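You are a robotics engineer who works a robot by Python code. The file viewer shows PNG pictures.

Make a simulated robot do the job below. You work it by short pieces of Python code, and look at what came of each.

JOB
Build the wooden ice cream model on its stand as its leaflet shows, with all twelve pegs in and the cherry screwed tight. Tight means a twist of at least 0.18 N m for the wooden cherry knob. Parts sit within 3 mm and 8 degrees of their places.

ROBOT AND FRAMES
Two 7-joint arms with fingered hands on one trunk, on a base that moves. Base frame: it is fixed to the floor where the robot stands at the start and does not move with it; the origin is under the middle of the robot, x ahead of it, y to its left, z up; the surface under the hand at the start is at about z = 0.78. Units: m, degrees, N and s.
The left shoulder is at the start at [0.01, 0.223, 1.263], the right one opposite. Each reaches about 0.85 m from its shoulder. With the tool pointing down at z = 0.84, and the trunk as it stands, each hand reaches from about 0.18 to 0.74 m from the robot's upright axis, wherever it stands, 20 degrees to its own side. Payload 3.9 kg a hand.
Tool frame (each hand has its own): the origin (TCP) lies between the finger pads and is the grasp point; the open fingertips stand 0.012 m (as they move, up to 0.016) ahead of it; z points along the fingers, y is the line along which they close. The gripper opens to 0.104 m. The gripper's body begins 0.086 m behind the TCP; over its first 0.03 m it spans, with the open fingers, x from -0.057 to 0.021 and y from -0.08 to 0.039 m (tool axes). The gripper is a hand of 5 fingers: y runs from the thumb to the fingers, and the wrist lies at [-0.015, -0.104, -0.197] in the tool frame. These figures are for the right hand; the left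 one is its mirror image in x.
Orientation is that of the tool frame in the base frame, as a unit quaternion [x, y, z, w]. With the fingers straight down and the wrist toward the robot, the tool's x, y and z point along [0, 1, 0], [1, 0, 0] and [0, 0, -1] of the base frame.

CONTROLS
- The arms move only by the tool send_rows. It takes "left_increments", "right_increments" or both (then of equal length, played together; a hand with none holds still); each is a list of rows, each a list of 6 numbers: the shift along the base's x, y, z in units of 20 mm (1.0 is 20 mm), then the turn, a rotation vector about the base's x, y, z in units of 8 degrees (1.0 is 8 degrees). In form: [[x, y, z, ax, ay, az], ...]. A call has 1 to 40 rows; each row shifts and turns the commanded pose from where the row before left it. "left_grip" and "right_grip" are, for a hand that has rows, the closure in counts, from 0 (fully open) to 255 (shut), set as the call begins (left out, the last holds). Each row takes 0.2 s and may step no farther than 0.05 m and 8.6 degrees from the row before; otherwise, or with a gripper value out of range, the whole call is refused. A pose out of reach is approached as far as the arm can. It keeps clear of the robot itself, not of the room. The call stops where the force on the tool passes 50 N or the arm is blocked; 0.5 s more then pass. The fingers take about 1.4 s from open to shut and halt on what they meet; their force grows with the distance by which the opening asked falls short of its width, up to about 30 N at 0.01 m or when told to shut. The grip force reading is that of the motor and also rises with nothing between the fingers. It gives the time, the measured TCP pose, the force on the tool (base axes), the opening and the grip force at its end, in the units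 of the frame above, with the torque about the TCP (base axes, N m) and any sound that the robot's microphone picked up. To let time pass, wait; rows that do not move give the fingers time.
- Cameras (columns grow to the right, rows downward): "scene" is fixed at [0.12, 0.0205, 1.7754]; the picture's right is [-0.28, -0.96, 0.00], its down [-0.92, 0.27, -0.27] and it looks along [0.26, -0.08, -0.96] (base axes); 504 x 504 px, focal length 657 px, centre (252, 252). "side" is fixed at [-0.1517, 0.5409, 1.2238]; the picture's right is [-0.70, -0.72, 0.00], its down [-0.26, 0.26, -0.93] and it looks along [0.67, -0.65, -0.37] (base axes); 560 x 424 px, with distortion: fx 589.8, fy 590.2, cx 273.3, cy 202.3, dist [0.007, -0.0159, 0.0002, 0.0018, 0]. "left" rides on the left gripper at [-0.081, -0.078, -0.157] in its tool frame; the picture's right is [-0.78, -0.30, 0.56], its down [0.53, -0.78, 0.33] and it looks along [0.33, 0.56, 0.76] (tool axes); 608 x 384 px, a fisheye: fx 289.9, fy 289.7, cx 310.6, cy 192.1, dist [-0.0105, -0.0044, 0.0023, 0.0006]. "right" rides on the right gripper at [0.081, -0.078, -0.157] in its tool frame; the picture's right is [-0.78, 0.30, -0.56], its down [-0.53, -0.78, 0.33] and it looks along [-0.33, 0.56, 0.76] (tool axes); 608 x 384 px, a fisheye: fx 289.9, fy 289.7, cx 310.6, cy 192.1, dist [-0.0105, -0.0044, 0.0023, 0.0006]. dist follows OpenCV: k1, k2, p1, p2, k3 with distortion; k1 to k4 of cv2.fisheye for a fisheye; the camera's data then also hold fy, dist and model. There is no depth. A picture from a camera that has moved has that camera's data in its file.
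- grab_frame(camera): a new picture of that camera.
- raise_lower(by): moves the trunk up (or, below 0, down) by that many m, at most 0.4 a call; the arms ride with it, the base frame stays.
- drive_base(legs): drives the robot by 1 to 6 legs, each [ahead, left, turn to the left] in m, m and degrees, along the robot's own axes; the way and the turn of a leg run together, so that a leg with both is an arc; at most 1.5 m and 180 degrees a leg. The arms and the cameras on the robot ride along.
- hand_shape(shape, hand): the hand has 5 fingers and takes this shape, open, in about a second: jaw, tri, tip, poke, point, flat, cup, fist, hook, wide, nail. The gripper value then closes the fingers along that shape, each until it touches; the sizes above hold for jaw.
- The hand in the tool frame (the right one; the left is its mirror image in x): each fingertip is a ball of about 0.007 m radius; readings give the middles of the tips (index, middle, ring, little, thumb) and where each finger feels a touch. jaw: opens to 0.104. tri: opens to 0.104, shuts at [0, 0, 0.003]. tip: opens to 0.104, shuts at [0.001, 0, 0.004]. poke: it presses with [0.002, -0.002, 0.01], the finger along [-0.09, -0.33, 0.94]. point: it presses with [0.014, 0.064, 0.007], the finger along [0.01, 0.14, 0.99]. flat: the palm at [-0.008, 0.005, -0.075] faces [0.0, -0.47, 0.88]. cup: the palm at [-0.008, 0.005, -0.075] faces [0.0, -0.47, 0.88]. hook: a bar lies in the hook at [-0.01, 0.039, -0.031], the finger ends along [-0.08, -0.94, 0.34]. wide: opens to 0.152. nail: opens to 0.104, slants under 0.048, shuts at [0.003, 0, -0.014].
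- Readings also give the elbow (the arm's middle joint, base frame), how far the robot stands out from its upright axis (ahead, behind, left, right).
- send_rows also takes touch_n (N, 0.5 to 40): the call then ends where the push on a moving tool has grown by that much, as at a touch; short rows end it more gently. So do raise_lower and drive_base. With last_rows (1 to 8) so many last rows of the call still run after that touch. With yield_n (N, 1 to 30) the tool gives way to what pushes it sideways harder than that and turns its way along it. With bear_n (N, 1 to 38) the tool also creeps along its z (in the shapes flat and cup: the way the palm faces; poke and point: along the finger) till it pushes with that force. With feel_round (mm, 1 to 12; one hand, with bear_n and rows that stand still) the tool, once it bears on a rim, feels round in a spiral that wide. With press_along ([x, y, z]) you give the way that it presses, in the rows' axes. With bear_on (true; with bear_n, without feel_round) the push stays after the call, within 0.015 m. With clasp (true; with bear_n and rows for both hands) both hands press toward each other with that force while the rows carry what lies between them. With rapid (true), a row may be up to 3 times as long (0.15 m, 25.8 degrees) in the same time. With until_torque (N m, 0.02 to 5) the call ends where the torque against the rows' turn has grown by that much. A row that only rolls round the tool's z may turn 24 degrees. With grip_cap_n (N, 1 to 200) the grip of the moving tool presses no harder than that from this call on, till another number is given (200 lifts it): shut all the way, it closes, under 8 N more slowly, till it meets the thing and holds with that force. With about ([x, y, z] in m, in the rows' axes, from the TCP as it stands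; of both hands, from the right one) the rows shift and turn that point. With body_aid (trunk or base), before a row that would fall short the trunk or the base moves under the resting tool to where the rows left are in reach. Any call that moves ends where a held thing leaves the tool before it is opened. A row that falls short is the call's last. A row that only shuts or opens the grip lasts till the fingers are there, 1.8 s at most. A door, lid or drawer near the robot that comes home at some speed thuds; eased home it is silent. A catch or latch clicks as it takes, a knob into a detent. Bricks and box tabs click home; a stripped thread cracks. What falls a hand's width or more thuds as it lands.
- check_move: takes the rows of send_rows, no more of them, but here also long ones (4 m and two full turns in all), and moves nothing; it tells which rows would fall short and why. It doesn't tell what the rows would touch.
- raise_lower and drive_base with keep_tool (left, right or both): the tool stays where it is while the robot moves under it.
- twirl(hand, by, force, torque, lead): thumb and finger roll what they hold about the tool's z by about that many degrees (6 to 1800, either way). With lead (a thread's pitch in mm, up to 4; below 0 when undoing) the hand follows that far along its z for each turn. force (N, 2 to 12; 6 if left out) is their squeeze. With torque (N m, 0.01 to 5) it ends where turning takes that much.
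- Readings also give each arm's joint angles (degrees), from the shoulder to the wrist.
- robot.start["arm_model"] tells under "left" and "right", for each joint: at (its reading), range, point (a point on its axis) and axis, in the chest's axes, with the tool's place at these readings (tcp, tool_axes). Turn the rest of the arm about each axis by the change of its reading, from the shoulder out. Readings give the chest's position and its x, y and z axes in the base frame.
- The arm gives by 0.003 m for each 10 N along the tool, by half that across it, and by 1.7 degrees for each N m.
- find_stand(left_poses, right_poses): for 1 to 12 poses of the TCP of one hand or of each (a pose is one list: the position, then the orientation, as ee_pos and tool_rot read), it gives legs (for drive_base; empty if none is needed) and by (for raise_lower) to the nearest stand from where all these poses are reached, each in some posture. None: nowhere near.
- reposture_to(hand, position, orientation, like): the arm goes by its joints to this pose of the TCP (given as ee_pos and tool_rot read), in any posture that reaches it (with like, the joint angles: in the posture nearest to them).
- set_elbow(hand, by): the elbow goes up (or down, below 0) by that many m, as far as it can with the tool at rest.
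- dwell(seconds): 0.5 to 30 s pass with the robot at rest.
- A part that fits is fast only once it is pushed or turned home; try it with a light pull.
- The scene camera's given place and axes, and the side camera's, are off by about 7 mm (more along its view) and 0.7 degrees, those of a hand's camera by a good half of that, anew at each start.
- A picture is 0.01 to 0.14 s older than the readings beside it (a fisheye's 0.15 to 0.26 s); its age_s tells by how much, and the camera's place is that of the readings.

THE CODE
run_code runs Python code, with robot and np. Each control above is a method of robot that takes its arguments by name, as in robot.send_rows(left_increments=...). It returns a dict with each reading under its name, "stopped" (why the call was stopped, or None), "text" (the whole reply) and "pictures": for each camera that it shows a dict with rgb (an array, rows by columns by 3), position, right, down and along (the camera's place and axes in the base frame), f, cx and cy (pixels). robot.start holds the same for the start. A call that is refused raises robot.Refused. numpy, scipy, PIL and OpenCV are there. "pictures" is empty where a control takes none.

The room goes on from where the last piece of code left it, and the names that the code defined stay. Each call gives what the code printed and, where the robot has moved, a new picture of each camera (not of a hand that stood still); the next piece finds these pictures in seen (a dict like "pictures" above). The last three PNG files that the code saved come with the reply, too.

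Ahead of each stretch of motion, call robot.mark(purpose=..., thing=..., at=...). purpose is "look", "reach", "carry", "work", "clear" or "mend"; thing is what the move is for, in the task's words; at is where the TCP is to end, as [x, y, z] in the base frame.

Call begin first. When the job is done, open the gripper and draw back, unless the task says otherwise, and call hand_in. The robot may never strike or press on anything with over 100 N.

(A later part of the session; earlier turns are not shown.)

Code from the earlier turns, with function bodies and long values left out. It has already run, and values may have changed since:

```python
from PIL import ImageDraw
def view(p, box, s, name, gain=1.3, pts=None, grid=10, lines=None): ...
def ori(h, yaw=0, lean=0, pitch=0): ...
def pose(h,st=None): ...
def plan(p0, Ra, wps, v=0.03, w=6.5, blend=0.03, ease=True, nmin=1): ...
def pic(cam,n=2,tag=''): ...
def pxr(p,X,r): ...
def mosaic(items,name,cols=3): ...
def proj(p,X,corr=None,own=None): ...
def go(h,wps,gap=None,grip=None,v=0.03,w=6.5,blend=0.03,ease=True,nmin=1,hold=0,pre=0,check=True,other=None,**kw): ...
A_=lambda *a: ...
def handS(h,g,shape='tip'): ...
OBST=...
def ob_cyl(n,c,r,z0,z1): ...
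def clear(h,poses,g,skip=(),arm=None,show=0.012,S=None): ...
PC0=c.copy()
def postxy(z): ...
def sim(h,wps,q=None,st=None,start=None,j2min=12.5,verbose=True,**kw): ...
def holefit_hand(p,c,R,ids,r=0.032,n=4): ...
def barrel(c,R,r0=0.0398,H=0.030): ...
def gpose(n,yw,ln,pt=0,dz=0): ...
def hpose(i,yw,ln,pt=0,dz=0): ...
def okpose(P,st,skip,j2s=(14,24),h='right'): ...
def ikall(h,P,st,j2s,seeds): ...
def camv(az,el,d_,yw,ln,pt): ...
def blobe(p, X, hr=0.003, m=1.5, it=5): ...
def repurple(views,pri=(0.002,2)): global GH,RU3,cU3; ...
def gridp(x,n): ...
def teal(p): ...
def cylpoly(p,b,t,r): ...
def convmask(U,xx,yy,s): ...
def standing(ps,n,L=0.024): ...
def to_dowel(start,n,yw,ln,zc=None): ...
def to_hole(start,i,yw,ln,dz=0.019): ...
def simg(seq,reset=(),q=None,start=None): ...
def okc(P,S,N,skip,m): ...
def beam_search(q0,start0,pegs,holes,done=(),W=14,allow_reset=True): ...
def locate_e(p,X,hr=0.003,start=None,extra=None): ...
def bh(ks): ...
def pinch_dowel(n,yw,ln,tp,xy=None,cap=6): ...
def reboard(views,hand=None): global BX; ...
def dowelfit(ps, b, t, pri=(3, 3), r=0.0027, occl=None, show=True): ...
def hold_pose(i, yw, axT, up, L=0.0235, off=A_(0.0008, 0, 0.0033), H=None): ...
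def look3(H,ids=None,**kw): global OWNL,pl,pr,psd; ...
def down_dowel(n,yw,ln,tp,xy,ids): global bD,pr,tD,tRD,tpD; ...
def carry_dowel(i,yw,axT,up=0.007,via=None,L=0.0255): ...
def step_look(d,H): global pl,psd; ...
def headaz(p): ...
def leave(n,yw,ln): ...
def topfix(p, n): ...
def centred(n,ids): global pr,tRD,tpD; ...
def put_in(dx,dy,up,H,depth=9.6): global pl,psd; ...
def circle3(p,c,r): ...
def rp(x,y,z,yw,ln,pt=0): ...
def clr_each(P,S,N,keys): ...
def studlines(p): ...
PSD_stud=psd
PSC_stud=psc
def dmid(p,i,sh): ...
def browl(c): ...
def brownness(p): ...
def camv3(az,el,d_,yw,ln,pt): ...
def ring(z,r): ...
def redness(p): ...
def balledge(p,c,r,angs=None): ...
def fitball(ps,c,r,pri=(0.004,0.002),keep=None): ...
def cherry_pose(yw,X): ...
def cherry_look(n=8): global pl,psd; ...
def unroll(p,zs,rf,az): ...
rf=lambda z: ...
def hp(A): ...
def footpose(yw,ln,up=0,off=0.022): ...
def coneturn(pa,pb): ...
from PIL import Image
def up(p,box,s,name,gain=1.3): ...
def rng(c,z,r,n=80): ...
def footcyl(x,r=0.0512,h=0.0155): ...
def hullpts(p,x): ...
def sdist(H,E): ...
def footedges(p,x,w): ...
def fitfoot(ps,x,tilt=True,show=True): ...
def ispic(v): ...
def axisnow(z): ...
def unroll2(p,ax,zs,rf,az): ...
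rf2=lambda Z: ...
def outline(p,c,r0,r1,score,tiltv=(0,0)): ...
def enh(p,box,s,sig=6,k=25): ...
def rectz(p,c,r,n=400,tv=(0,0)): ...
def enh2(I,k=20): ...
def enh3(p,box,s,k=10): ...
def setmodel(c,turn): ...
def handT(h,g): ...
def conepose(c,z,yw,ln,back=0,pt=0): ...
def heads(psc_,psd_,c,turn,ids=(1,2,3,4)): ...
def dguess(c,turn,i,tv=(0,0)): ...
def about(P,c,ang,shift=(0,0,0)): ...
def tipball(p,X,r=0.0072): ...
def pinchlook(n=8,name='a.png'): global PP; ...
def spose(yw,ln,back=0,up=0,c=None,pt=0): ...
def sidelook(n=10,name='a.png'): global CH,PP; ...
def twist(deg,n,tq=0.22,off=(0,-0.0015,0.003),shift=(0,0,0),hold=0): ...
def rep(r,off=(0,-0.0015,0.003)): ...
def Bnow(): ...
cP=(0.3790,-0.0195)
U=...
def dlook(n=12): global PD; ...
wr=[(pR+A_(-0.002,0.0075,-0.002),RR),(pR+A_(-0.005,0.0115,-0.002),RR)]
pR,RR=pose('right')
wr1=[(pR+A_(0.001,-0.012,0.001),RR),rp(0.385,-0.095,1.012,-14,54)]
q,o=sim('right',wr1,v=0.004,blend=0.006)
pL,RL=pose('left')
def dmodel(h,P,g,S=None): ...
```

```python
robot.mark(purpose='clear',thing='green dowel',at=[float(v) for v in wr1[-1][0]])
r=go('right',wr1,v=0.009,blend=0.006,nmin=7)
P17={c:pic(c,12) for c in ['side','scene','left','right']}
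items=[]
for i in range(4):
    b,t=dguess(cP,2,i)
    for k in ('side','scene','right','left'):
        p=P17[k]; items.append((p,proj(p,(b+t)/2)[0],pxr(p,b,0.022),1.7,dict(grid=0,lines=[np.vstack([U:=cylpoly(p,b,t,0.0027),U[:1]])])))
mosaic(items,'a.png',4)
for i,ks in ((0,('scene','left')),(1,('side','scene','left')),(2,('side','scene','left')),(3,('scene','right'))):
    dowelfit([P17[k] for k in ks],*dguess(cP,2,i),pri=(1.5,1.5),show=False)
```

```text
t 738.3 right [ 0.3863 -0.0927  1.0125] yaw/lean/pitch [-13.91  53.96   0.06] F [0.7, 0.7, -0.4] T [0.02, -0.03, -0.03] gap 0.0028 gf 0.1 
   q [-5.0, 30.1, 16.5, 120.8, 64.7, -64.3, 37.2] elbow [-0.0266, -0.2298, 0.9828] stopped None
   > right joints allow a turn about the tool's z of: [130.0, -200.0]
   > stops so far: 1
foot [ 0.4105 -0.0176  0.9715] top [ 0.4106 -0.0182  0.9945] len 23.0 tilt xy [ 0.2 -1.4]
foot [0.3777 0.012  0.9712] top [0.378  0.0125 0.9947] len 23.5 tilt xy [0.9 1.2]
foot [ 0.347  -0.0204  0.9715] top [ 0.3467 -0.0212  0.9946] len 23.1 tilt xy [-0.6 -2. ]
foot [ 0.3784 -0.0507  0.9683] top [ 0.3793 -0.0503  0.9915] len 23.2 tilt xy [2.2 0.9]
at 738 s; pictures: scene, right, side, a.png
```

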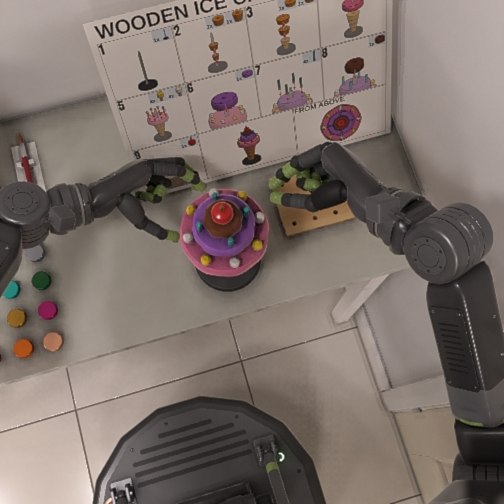

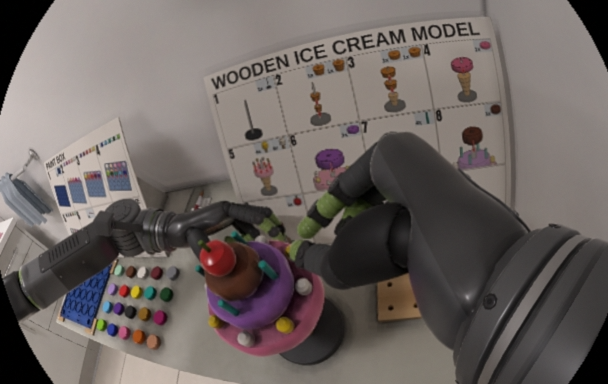

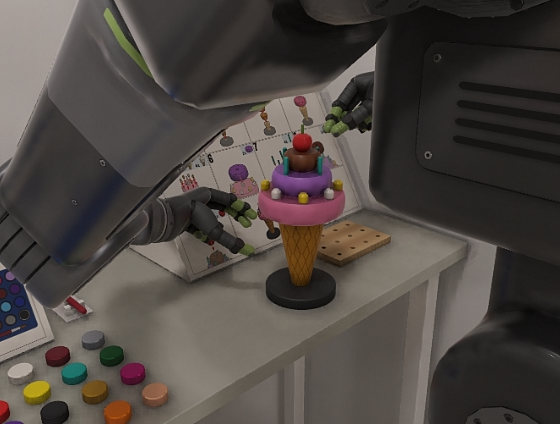

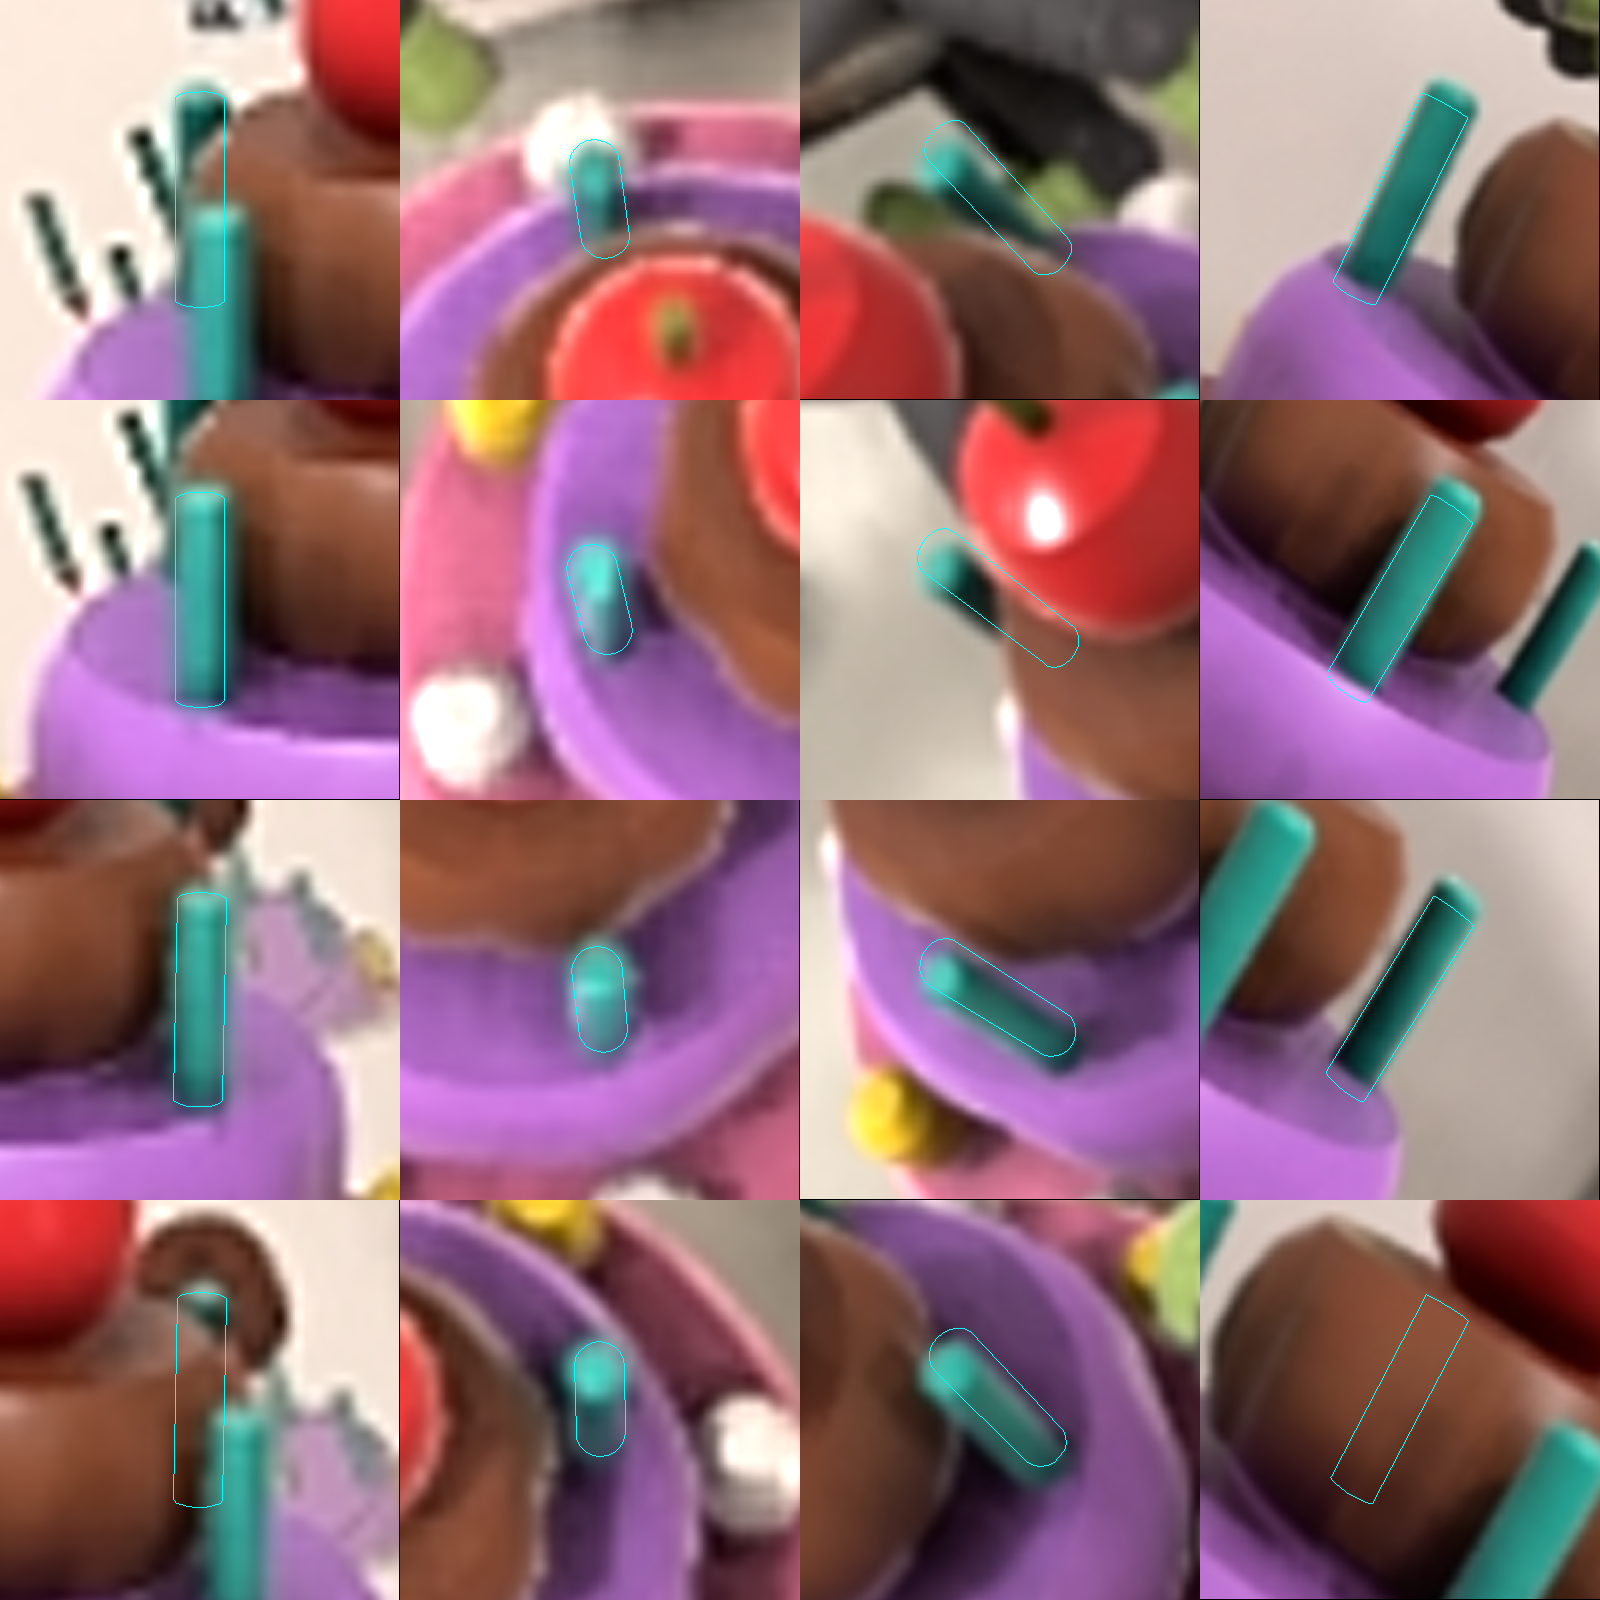

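```python
cM=A_(0.3790,-0.0195,0)
def axn(z): return A_(cM[0],cM[1],z)+A_(0.0018,-0.0062,0)*(z-1.0)
zz=np.arange(0.905,0.795,-0.0004); azz=np.arange(60,210,0.15)
U0=unroll2(PSD_stud,postxy,zz,rf2,azz); U1=unroll2(P17['side'],axn,zz,rf2,azz)
im=Image.fromarray(np.clip(np.concatenate([U0,U1],0)*1.8,0,255).astype(np.uint8)); d=ImageDraw.Draw(im)
for a in range(60,210,10): d.text(((a-60)/0.15,0),str(a),fill=(0,255,255))
im.save('a.png')
H0,H1=hp(U0),hp(U1)
for nm,(z0,z1) in dict(ring4=(0.882,0.895),ring3=(0.854,0.878),ring2=(0.825,0.850),ring1=(0.80,0.821)).items():
    k=(zz>z0)&(zz<z1); sl=slice(300,680); cs=[(H0[k][:,sl]*H1[k][:,300+s:680+s]).sum() for s in range(-110,111)]; print(nm,'turn vs t=415: %.1f'%((np.argmax(cs)-110)*0.15))
heads(P17['scene'],P17['side'],cM,1,ids=(1,2,3,4,5,6)); heads(PSC_stud,PSD_stud,PC0,3,ids=(1,2,3,4,5,6))
items=[]
for i in range(8):
    a=np.radians(1+45*i); X=A_(cM[0]+0.0502*np.cos(a),cM[1]+0.0502*np.sin(a),0.946)
    k='left' if i in(0,1,2) else 'side' if i in(3,4) else 'right' if i in (5,6) else 'scene'; p=P17[k]
    items.append((p,proj(p,X)[0],pxr(p,X,0.02),1.6,dict(grid=0,lines=[proj(p,rng(X,0.939,0.0066,30)),proj(p,rng(X,0.9535,0.0035,30))])))
mosaic(items,'b.png',4)
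im=Image.new('RGB',(1500,1000)); im.paste(view(P17['side'],(240,110,365,310),5,None,1.7),(0,0)); im.paste(view(P17['scene'],(170,175,280,300),8,None,1.5),(625,0)); im.save('c.png')
```

```text
ring4 turn vs t=415: -2.4
ring3 turn vs t=415: -1.9
ring2 turn vs t=415: -1.9
ring1 turn vs t=415: -1.9
ring centre [ 0.3798 -0.019 ] turn 0.4 res [ 4.9 -0.8 -1.3 -0.7 -1.4 -0.8  3.2 -1.2 -0.3 -0.7 -0.6 -0.4]
ring centre [ 0.3686 -0.0193] turn 2.3 res [ 3.9 -0.8 -1.4 -0.4 -1.5  0.2  2.6  0.6 -0.2 -0.3  0.  -2.6]
at 738 s; pictures: a.png, b.png, c.png
```

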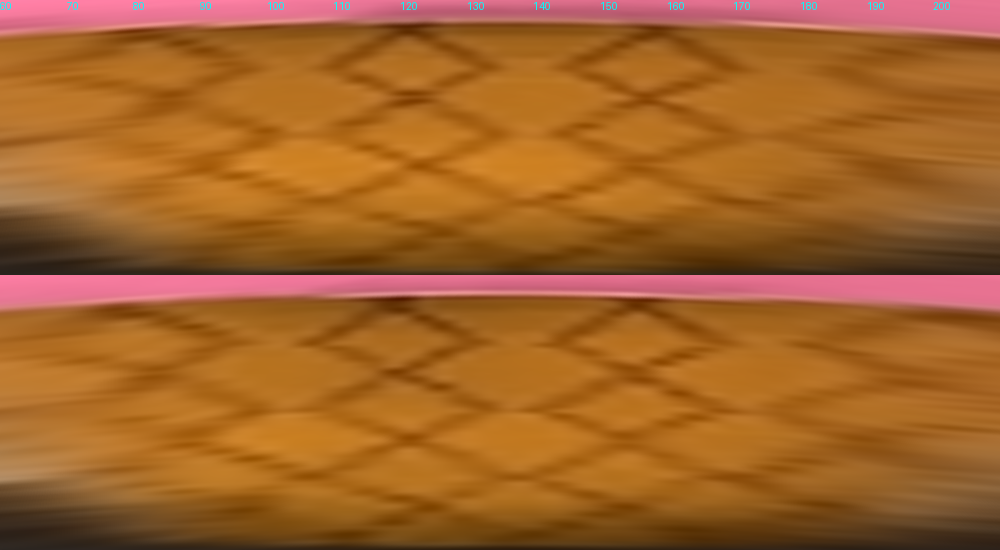

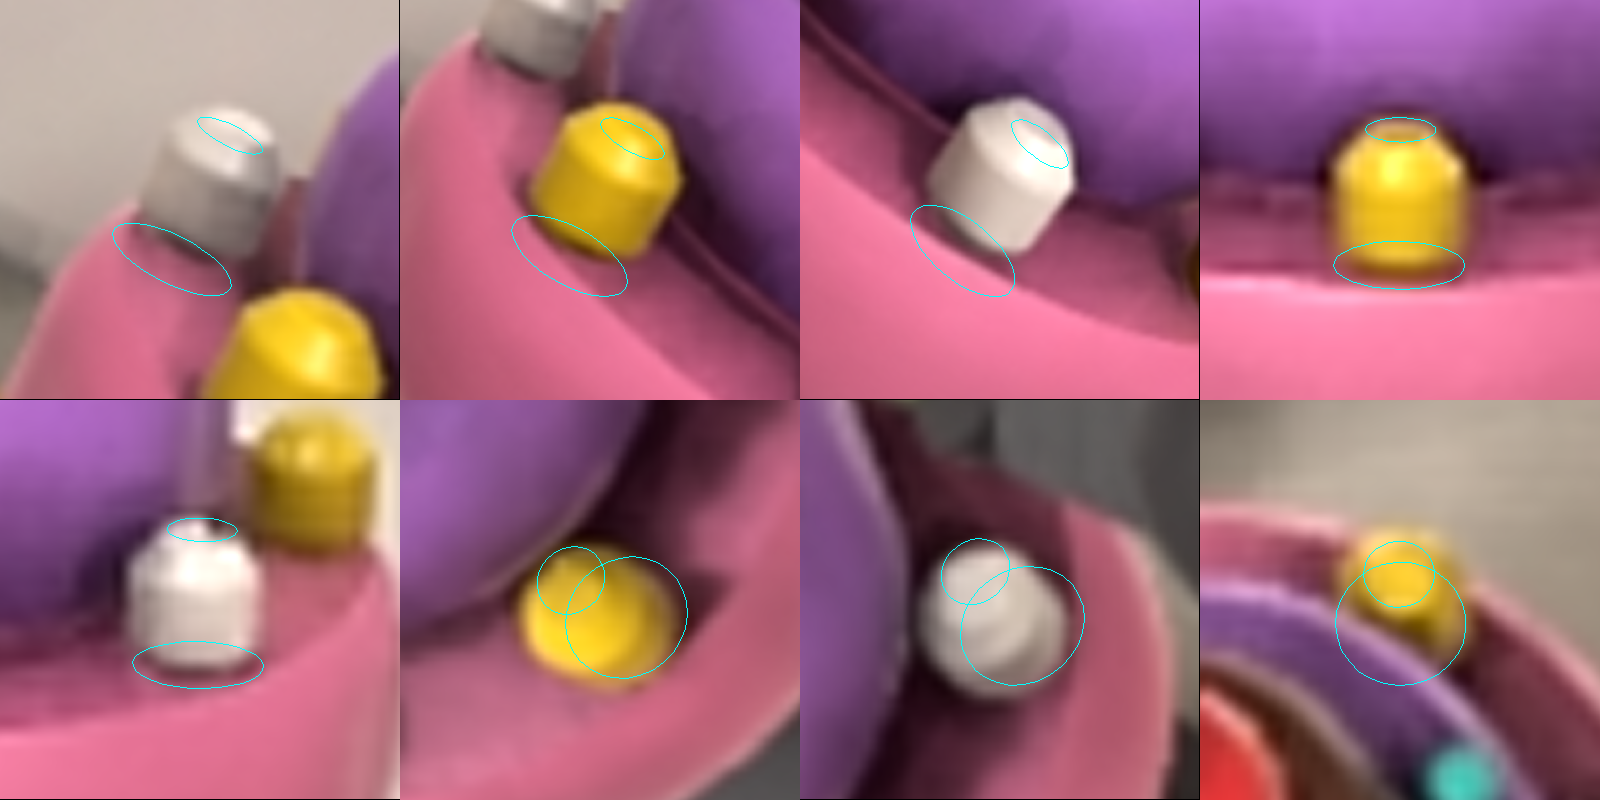

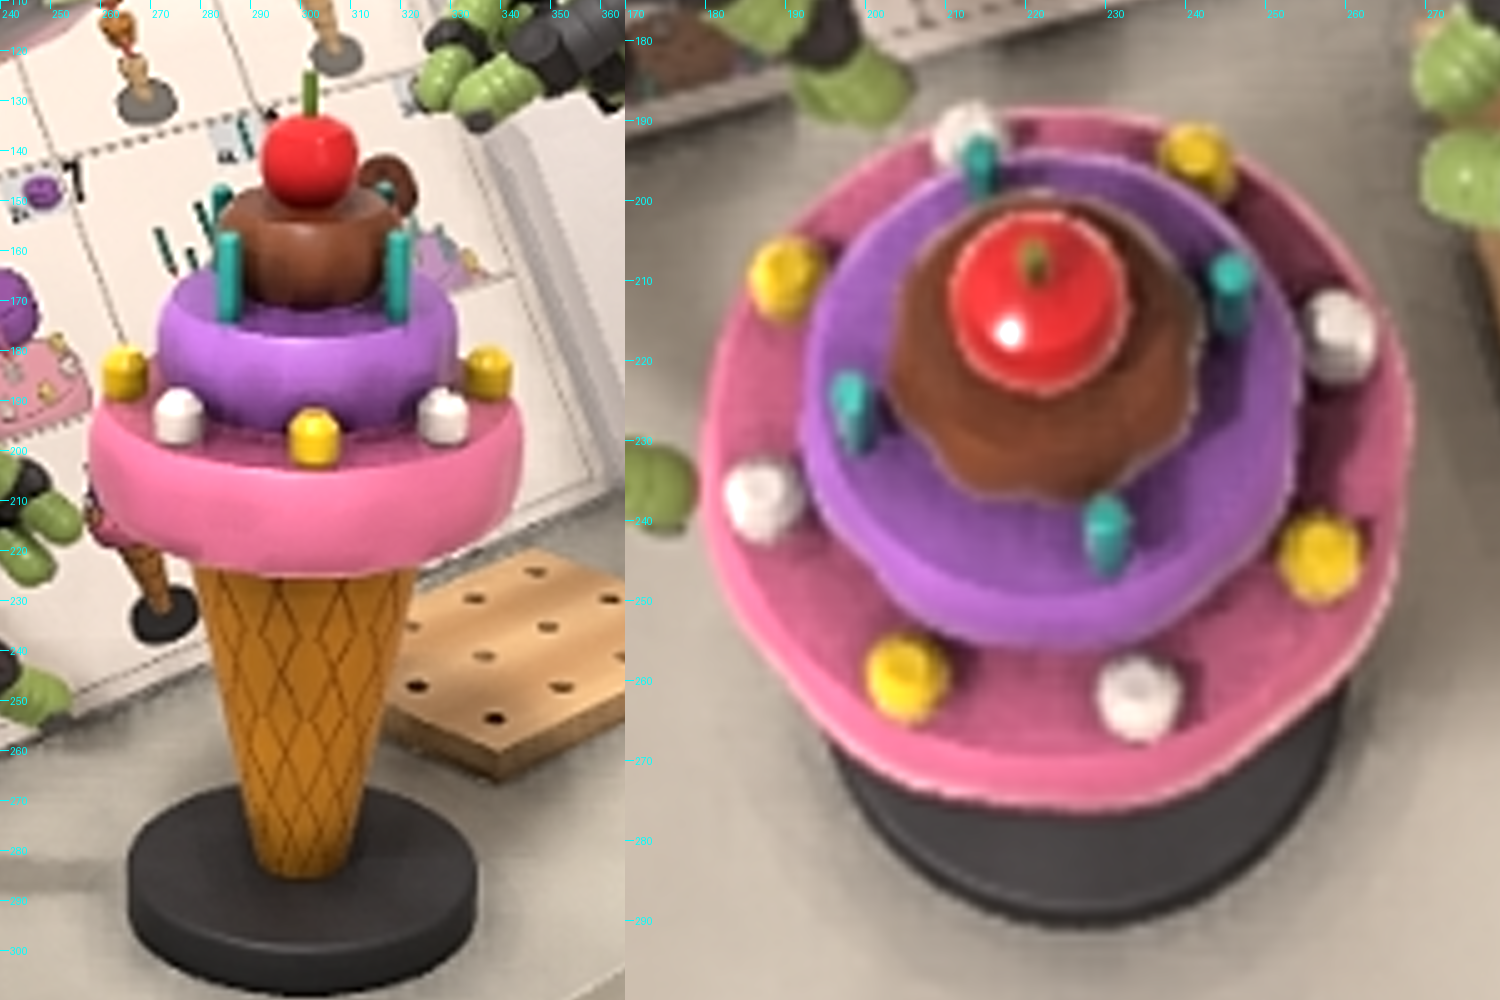

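```python
PRf=rp(0.385,-0.135,1.085,-33,58); PLf=(A_(0.43,0.155,0.92),ori('left',-40,57,-6))
pR,RR=pose('right'); pL,RL=pose('left')
q,o=sim('right',[PRf],v=0.008); a=clear('right',plan(pR,RR,[PRf],v=0.008),0.104,arm=o,show=0.03)
q,o=sim('left',[PLf],v=0.008); b=clear('left',plan(pL,RL,[PLf],v=0.008),0.104,arm=o,S=handT('left',0.104),show=0.04)
assert a>0.015 and b>0.015
robot.mark(purpose='clear',thing='finished ice cream model',at=[float(v) for v in PRf[0]])
r=go('right',[PRf],grip=0,v=0.016,nmin=9,other=dict(wps=[PLf],v=0.02,grip=0))
P18={c:pic(c,12) for c in ['side','scene','left','right']}
xf=fitfoot([P18['side'],P18['scene']],[0.378,-0.0185,0,0],show=False)
items=[]
for i in range(4):
    b,t=dguess(cP,2,i); p=P18['scene']; items.append((p,proj(p,(b+t)/2)[0],pxr(p,b,0.022),1.7,dict(grid=0,lines=[np.vstack([U:=cylpoly(p,b,t,0.0027),U[:1]])])))
mosaic(items,'a.png',4)
im=Image.new('RGB',(1500,1000)); im.paste(view(P18['side'],(240,110,365,310),5,None,1.7),(0,0)); im.paste(view(P18['scene'],(170,175,280,300),8,None,1.5),(625,0)); im.save('b.png')
```

```text
sim end q [ -4.  28.  25. 133.  51. -70.  60.] elbow [-0.026 -0.225  0.978] | min elbow edge y -0.307 at x -0.03 min wrist y -0.231 limit margin [ 60  51 122  11 100  45 112]
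   clear: ('brown', 45)
sim end q [ 51.  29. -71.  68. 132. -47. -25.] elbow [0.212 0.524 1.084] | min elbow edge y 0.323 at x 0.23 min wrist y 0.236 limit margin [116  28  76  40  32  68 134]
   clear: [('leaflet', 21.5, 'curled', 0), ('pink', 38.1, 'index', 3)]
t 740.6 right [ 0.384  -0.1349  1.0853] yaw/lean/pitch [-32.86  57.72  -0.57] F [0.2, -0.5, -0.3] T [0.0, 0.03, -0.01] gap 0.0951 gf 0.0 
   q [-4.9, 28.0, 25.5, 133.2, 50.8, -69.5, 59.8] elbow [-0.0316, -0.2282, 0.9765] stopped None
t 740.6 left [0.4287 0.1559 0.9176] yaw/lean/pitch [-39.77  56.88  -6.06] F [-0.6, -1.2, 0.2] T [-0.03, 0.01, 0.06] gap 0.096 gf 0.2 
   q [50.1, 29.3, -69.6, 69.1, 130.4, -46.9, -24.0] elbow [0.2093, 0.5286, 1.0803] stopped None
   > left joints allow a turn about the tool's z of: [50.0, -140.0]
   > right joints allow a turn about the tool's z of: [110.0, -220.0]
   > stops so far: 1
foot [ 0.3777 -0.0186] tilt [-0.48  0.42] [(80, 0.25), (41, 0.23)]
at 745 s; pictures: scene, right, left, side, a.png, b.png
```

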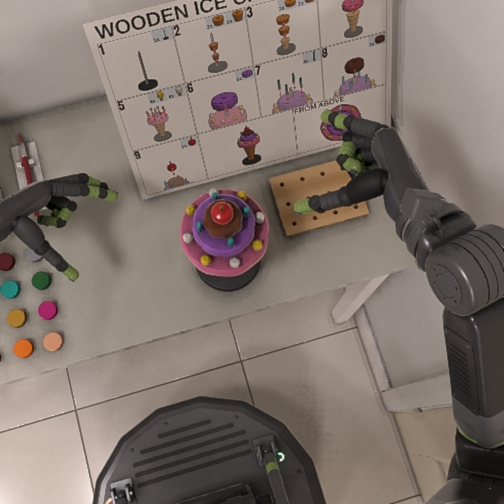

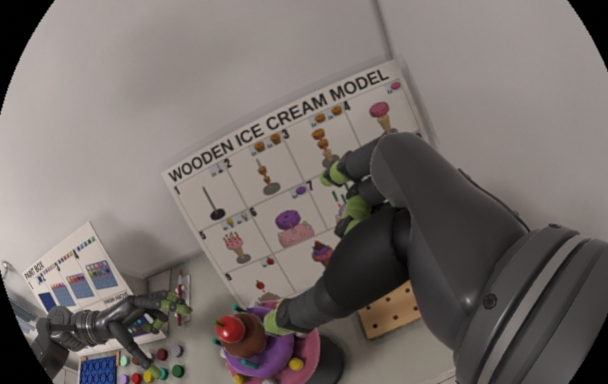

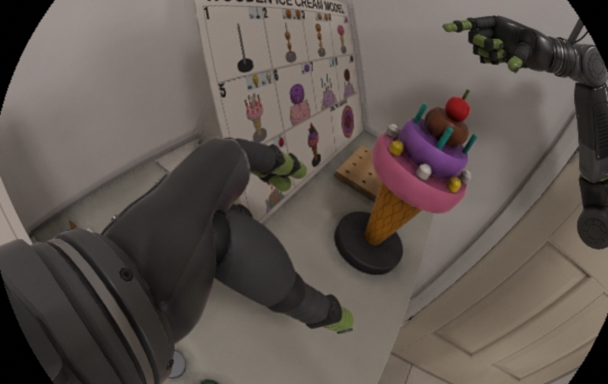

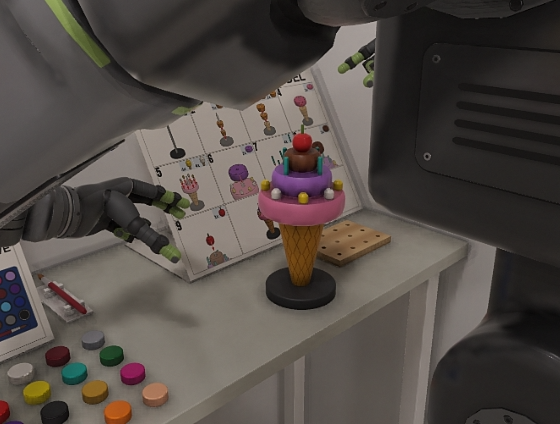

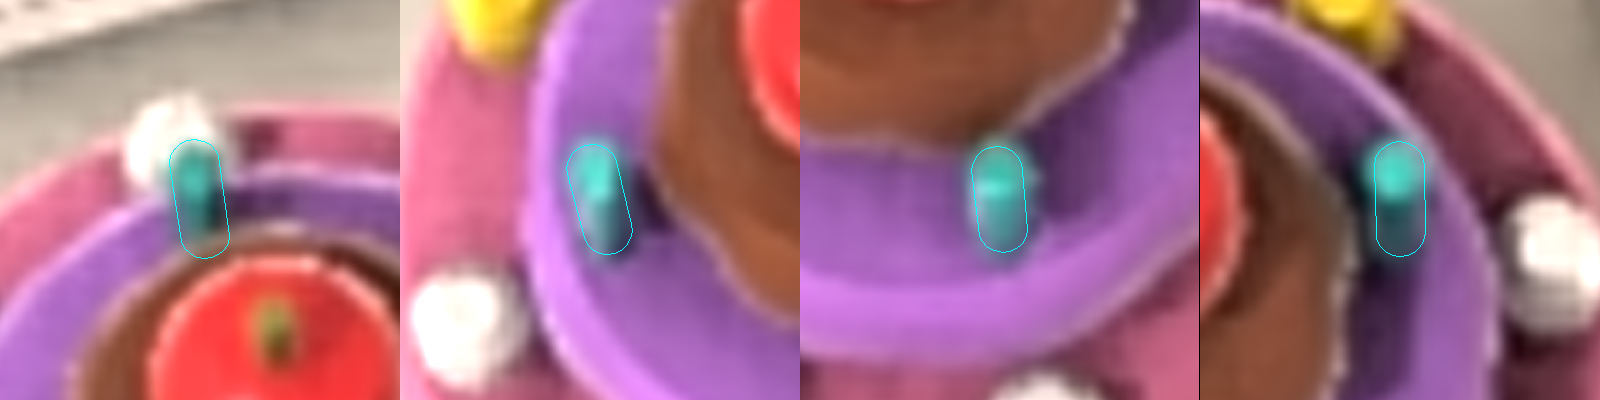

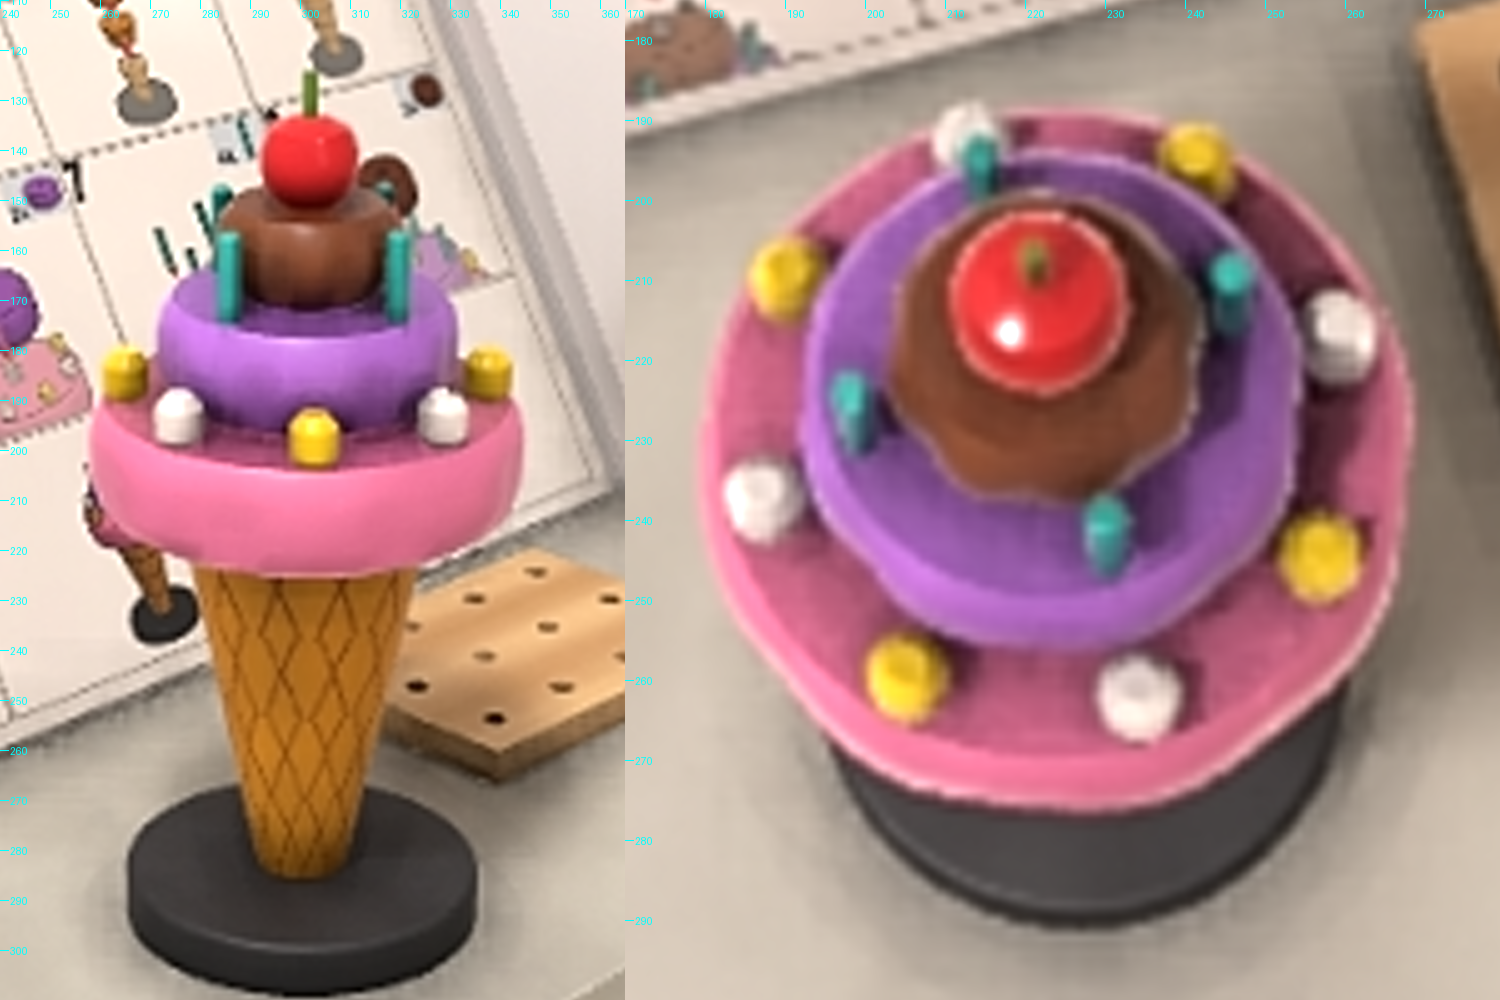

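```python
from PIL import Image
for c in ["scene","side"]:
    r = robot.grab_frame(camera=c)
    p = r["pictures"][c]
    im = Image.fromarray(np.asarray(p["rgb"]).astype(np.uint8))
    im = im.resize((im.width*2, im.height*2), Image.LANCZOS)
    im.save(f"final_{c}.png")
print(r["text"][:1500])
```

```text
taken
at 747 s; pictures: final_scene.png, final_side.png
```

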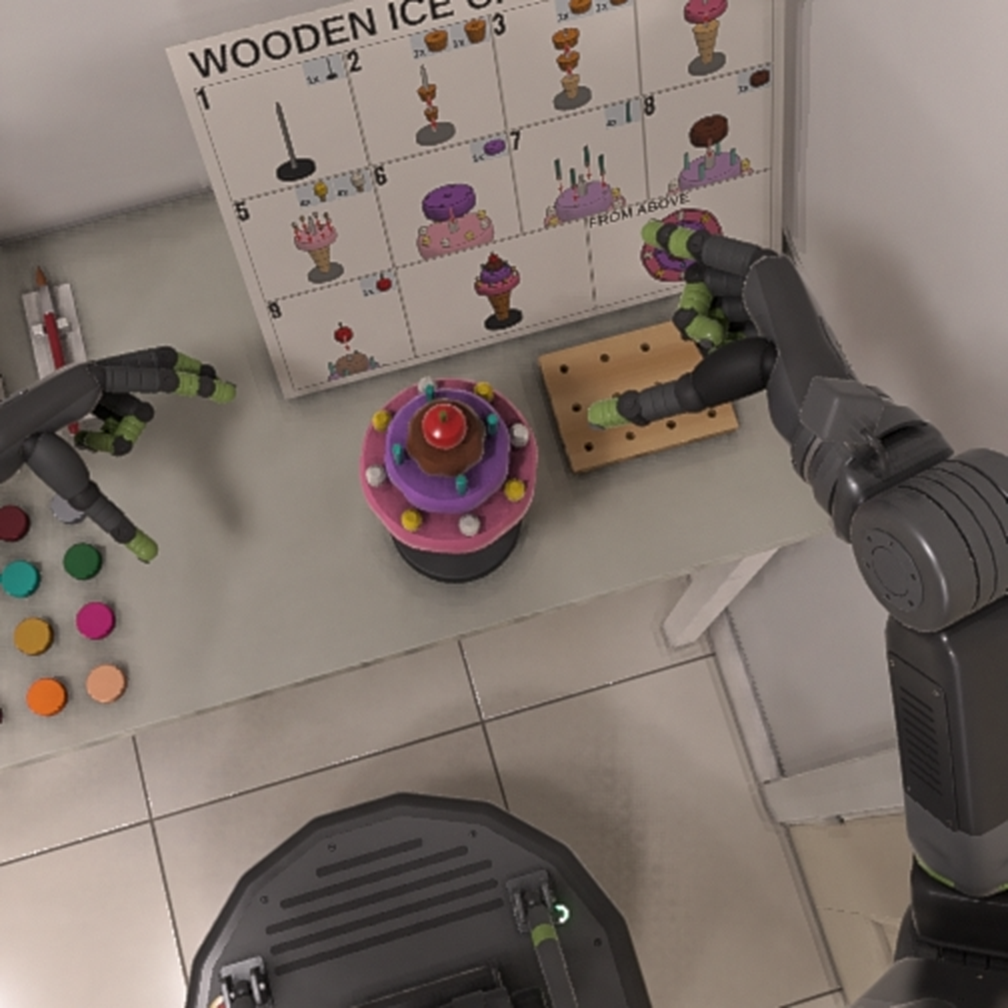

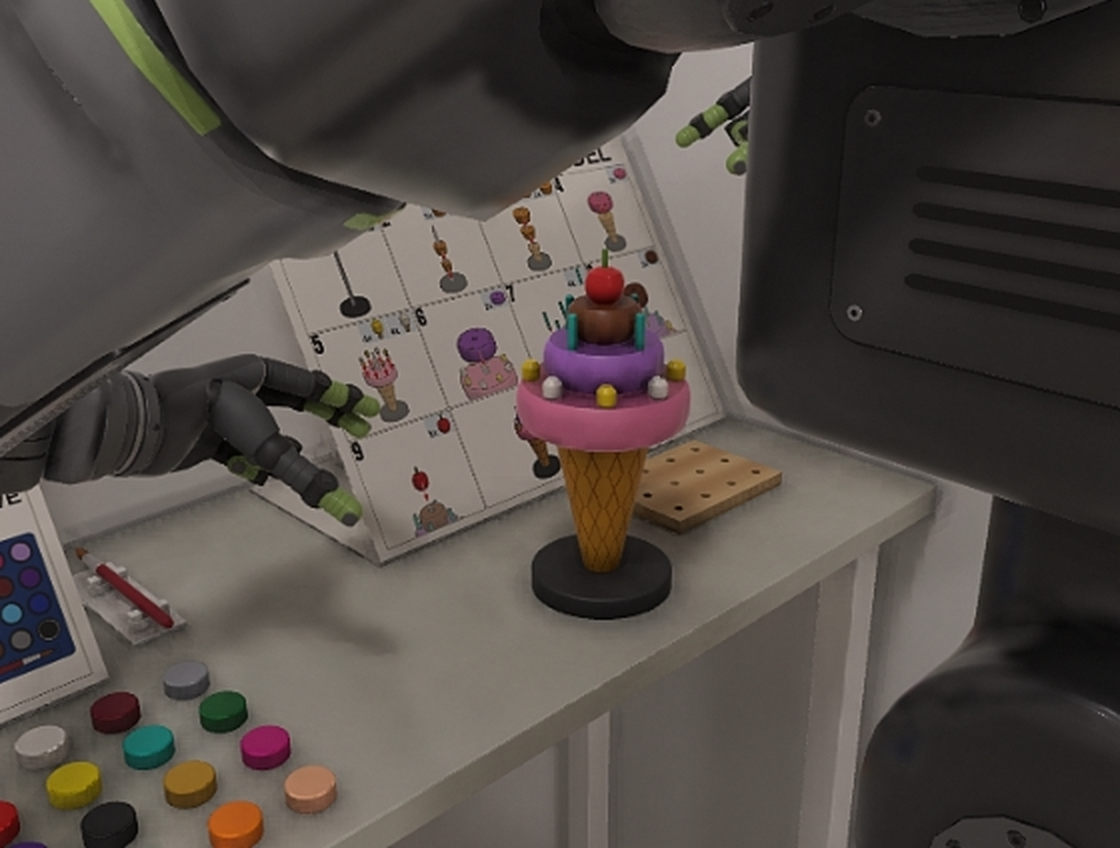

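Request:
hand_in()

```text
Handed in.
```

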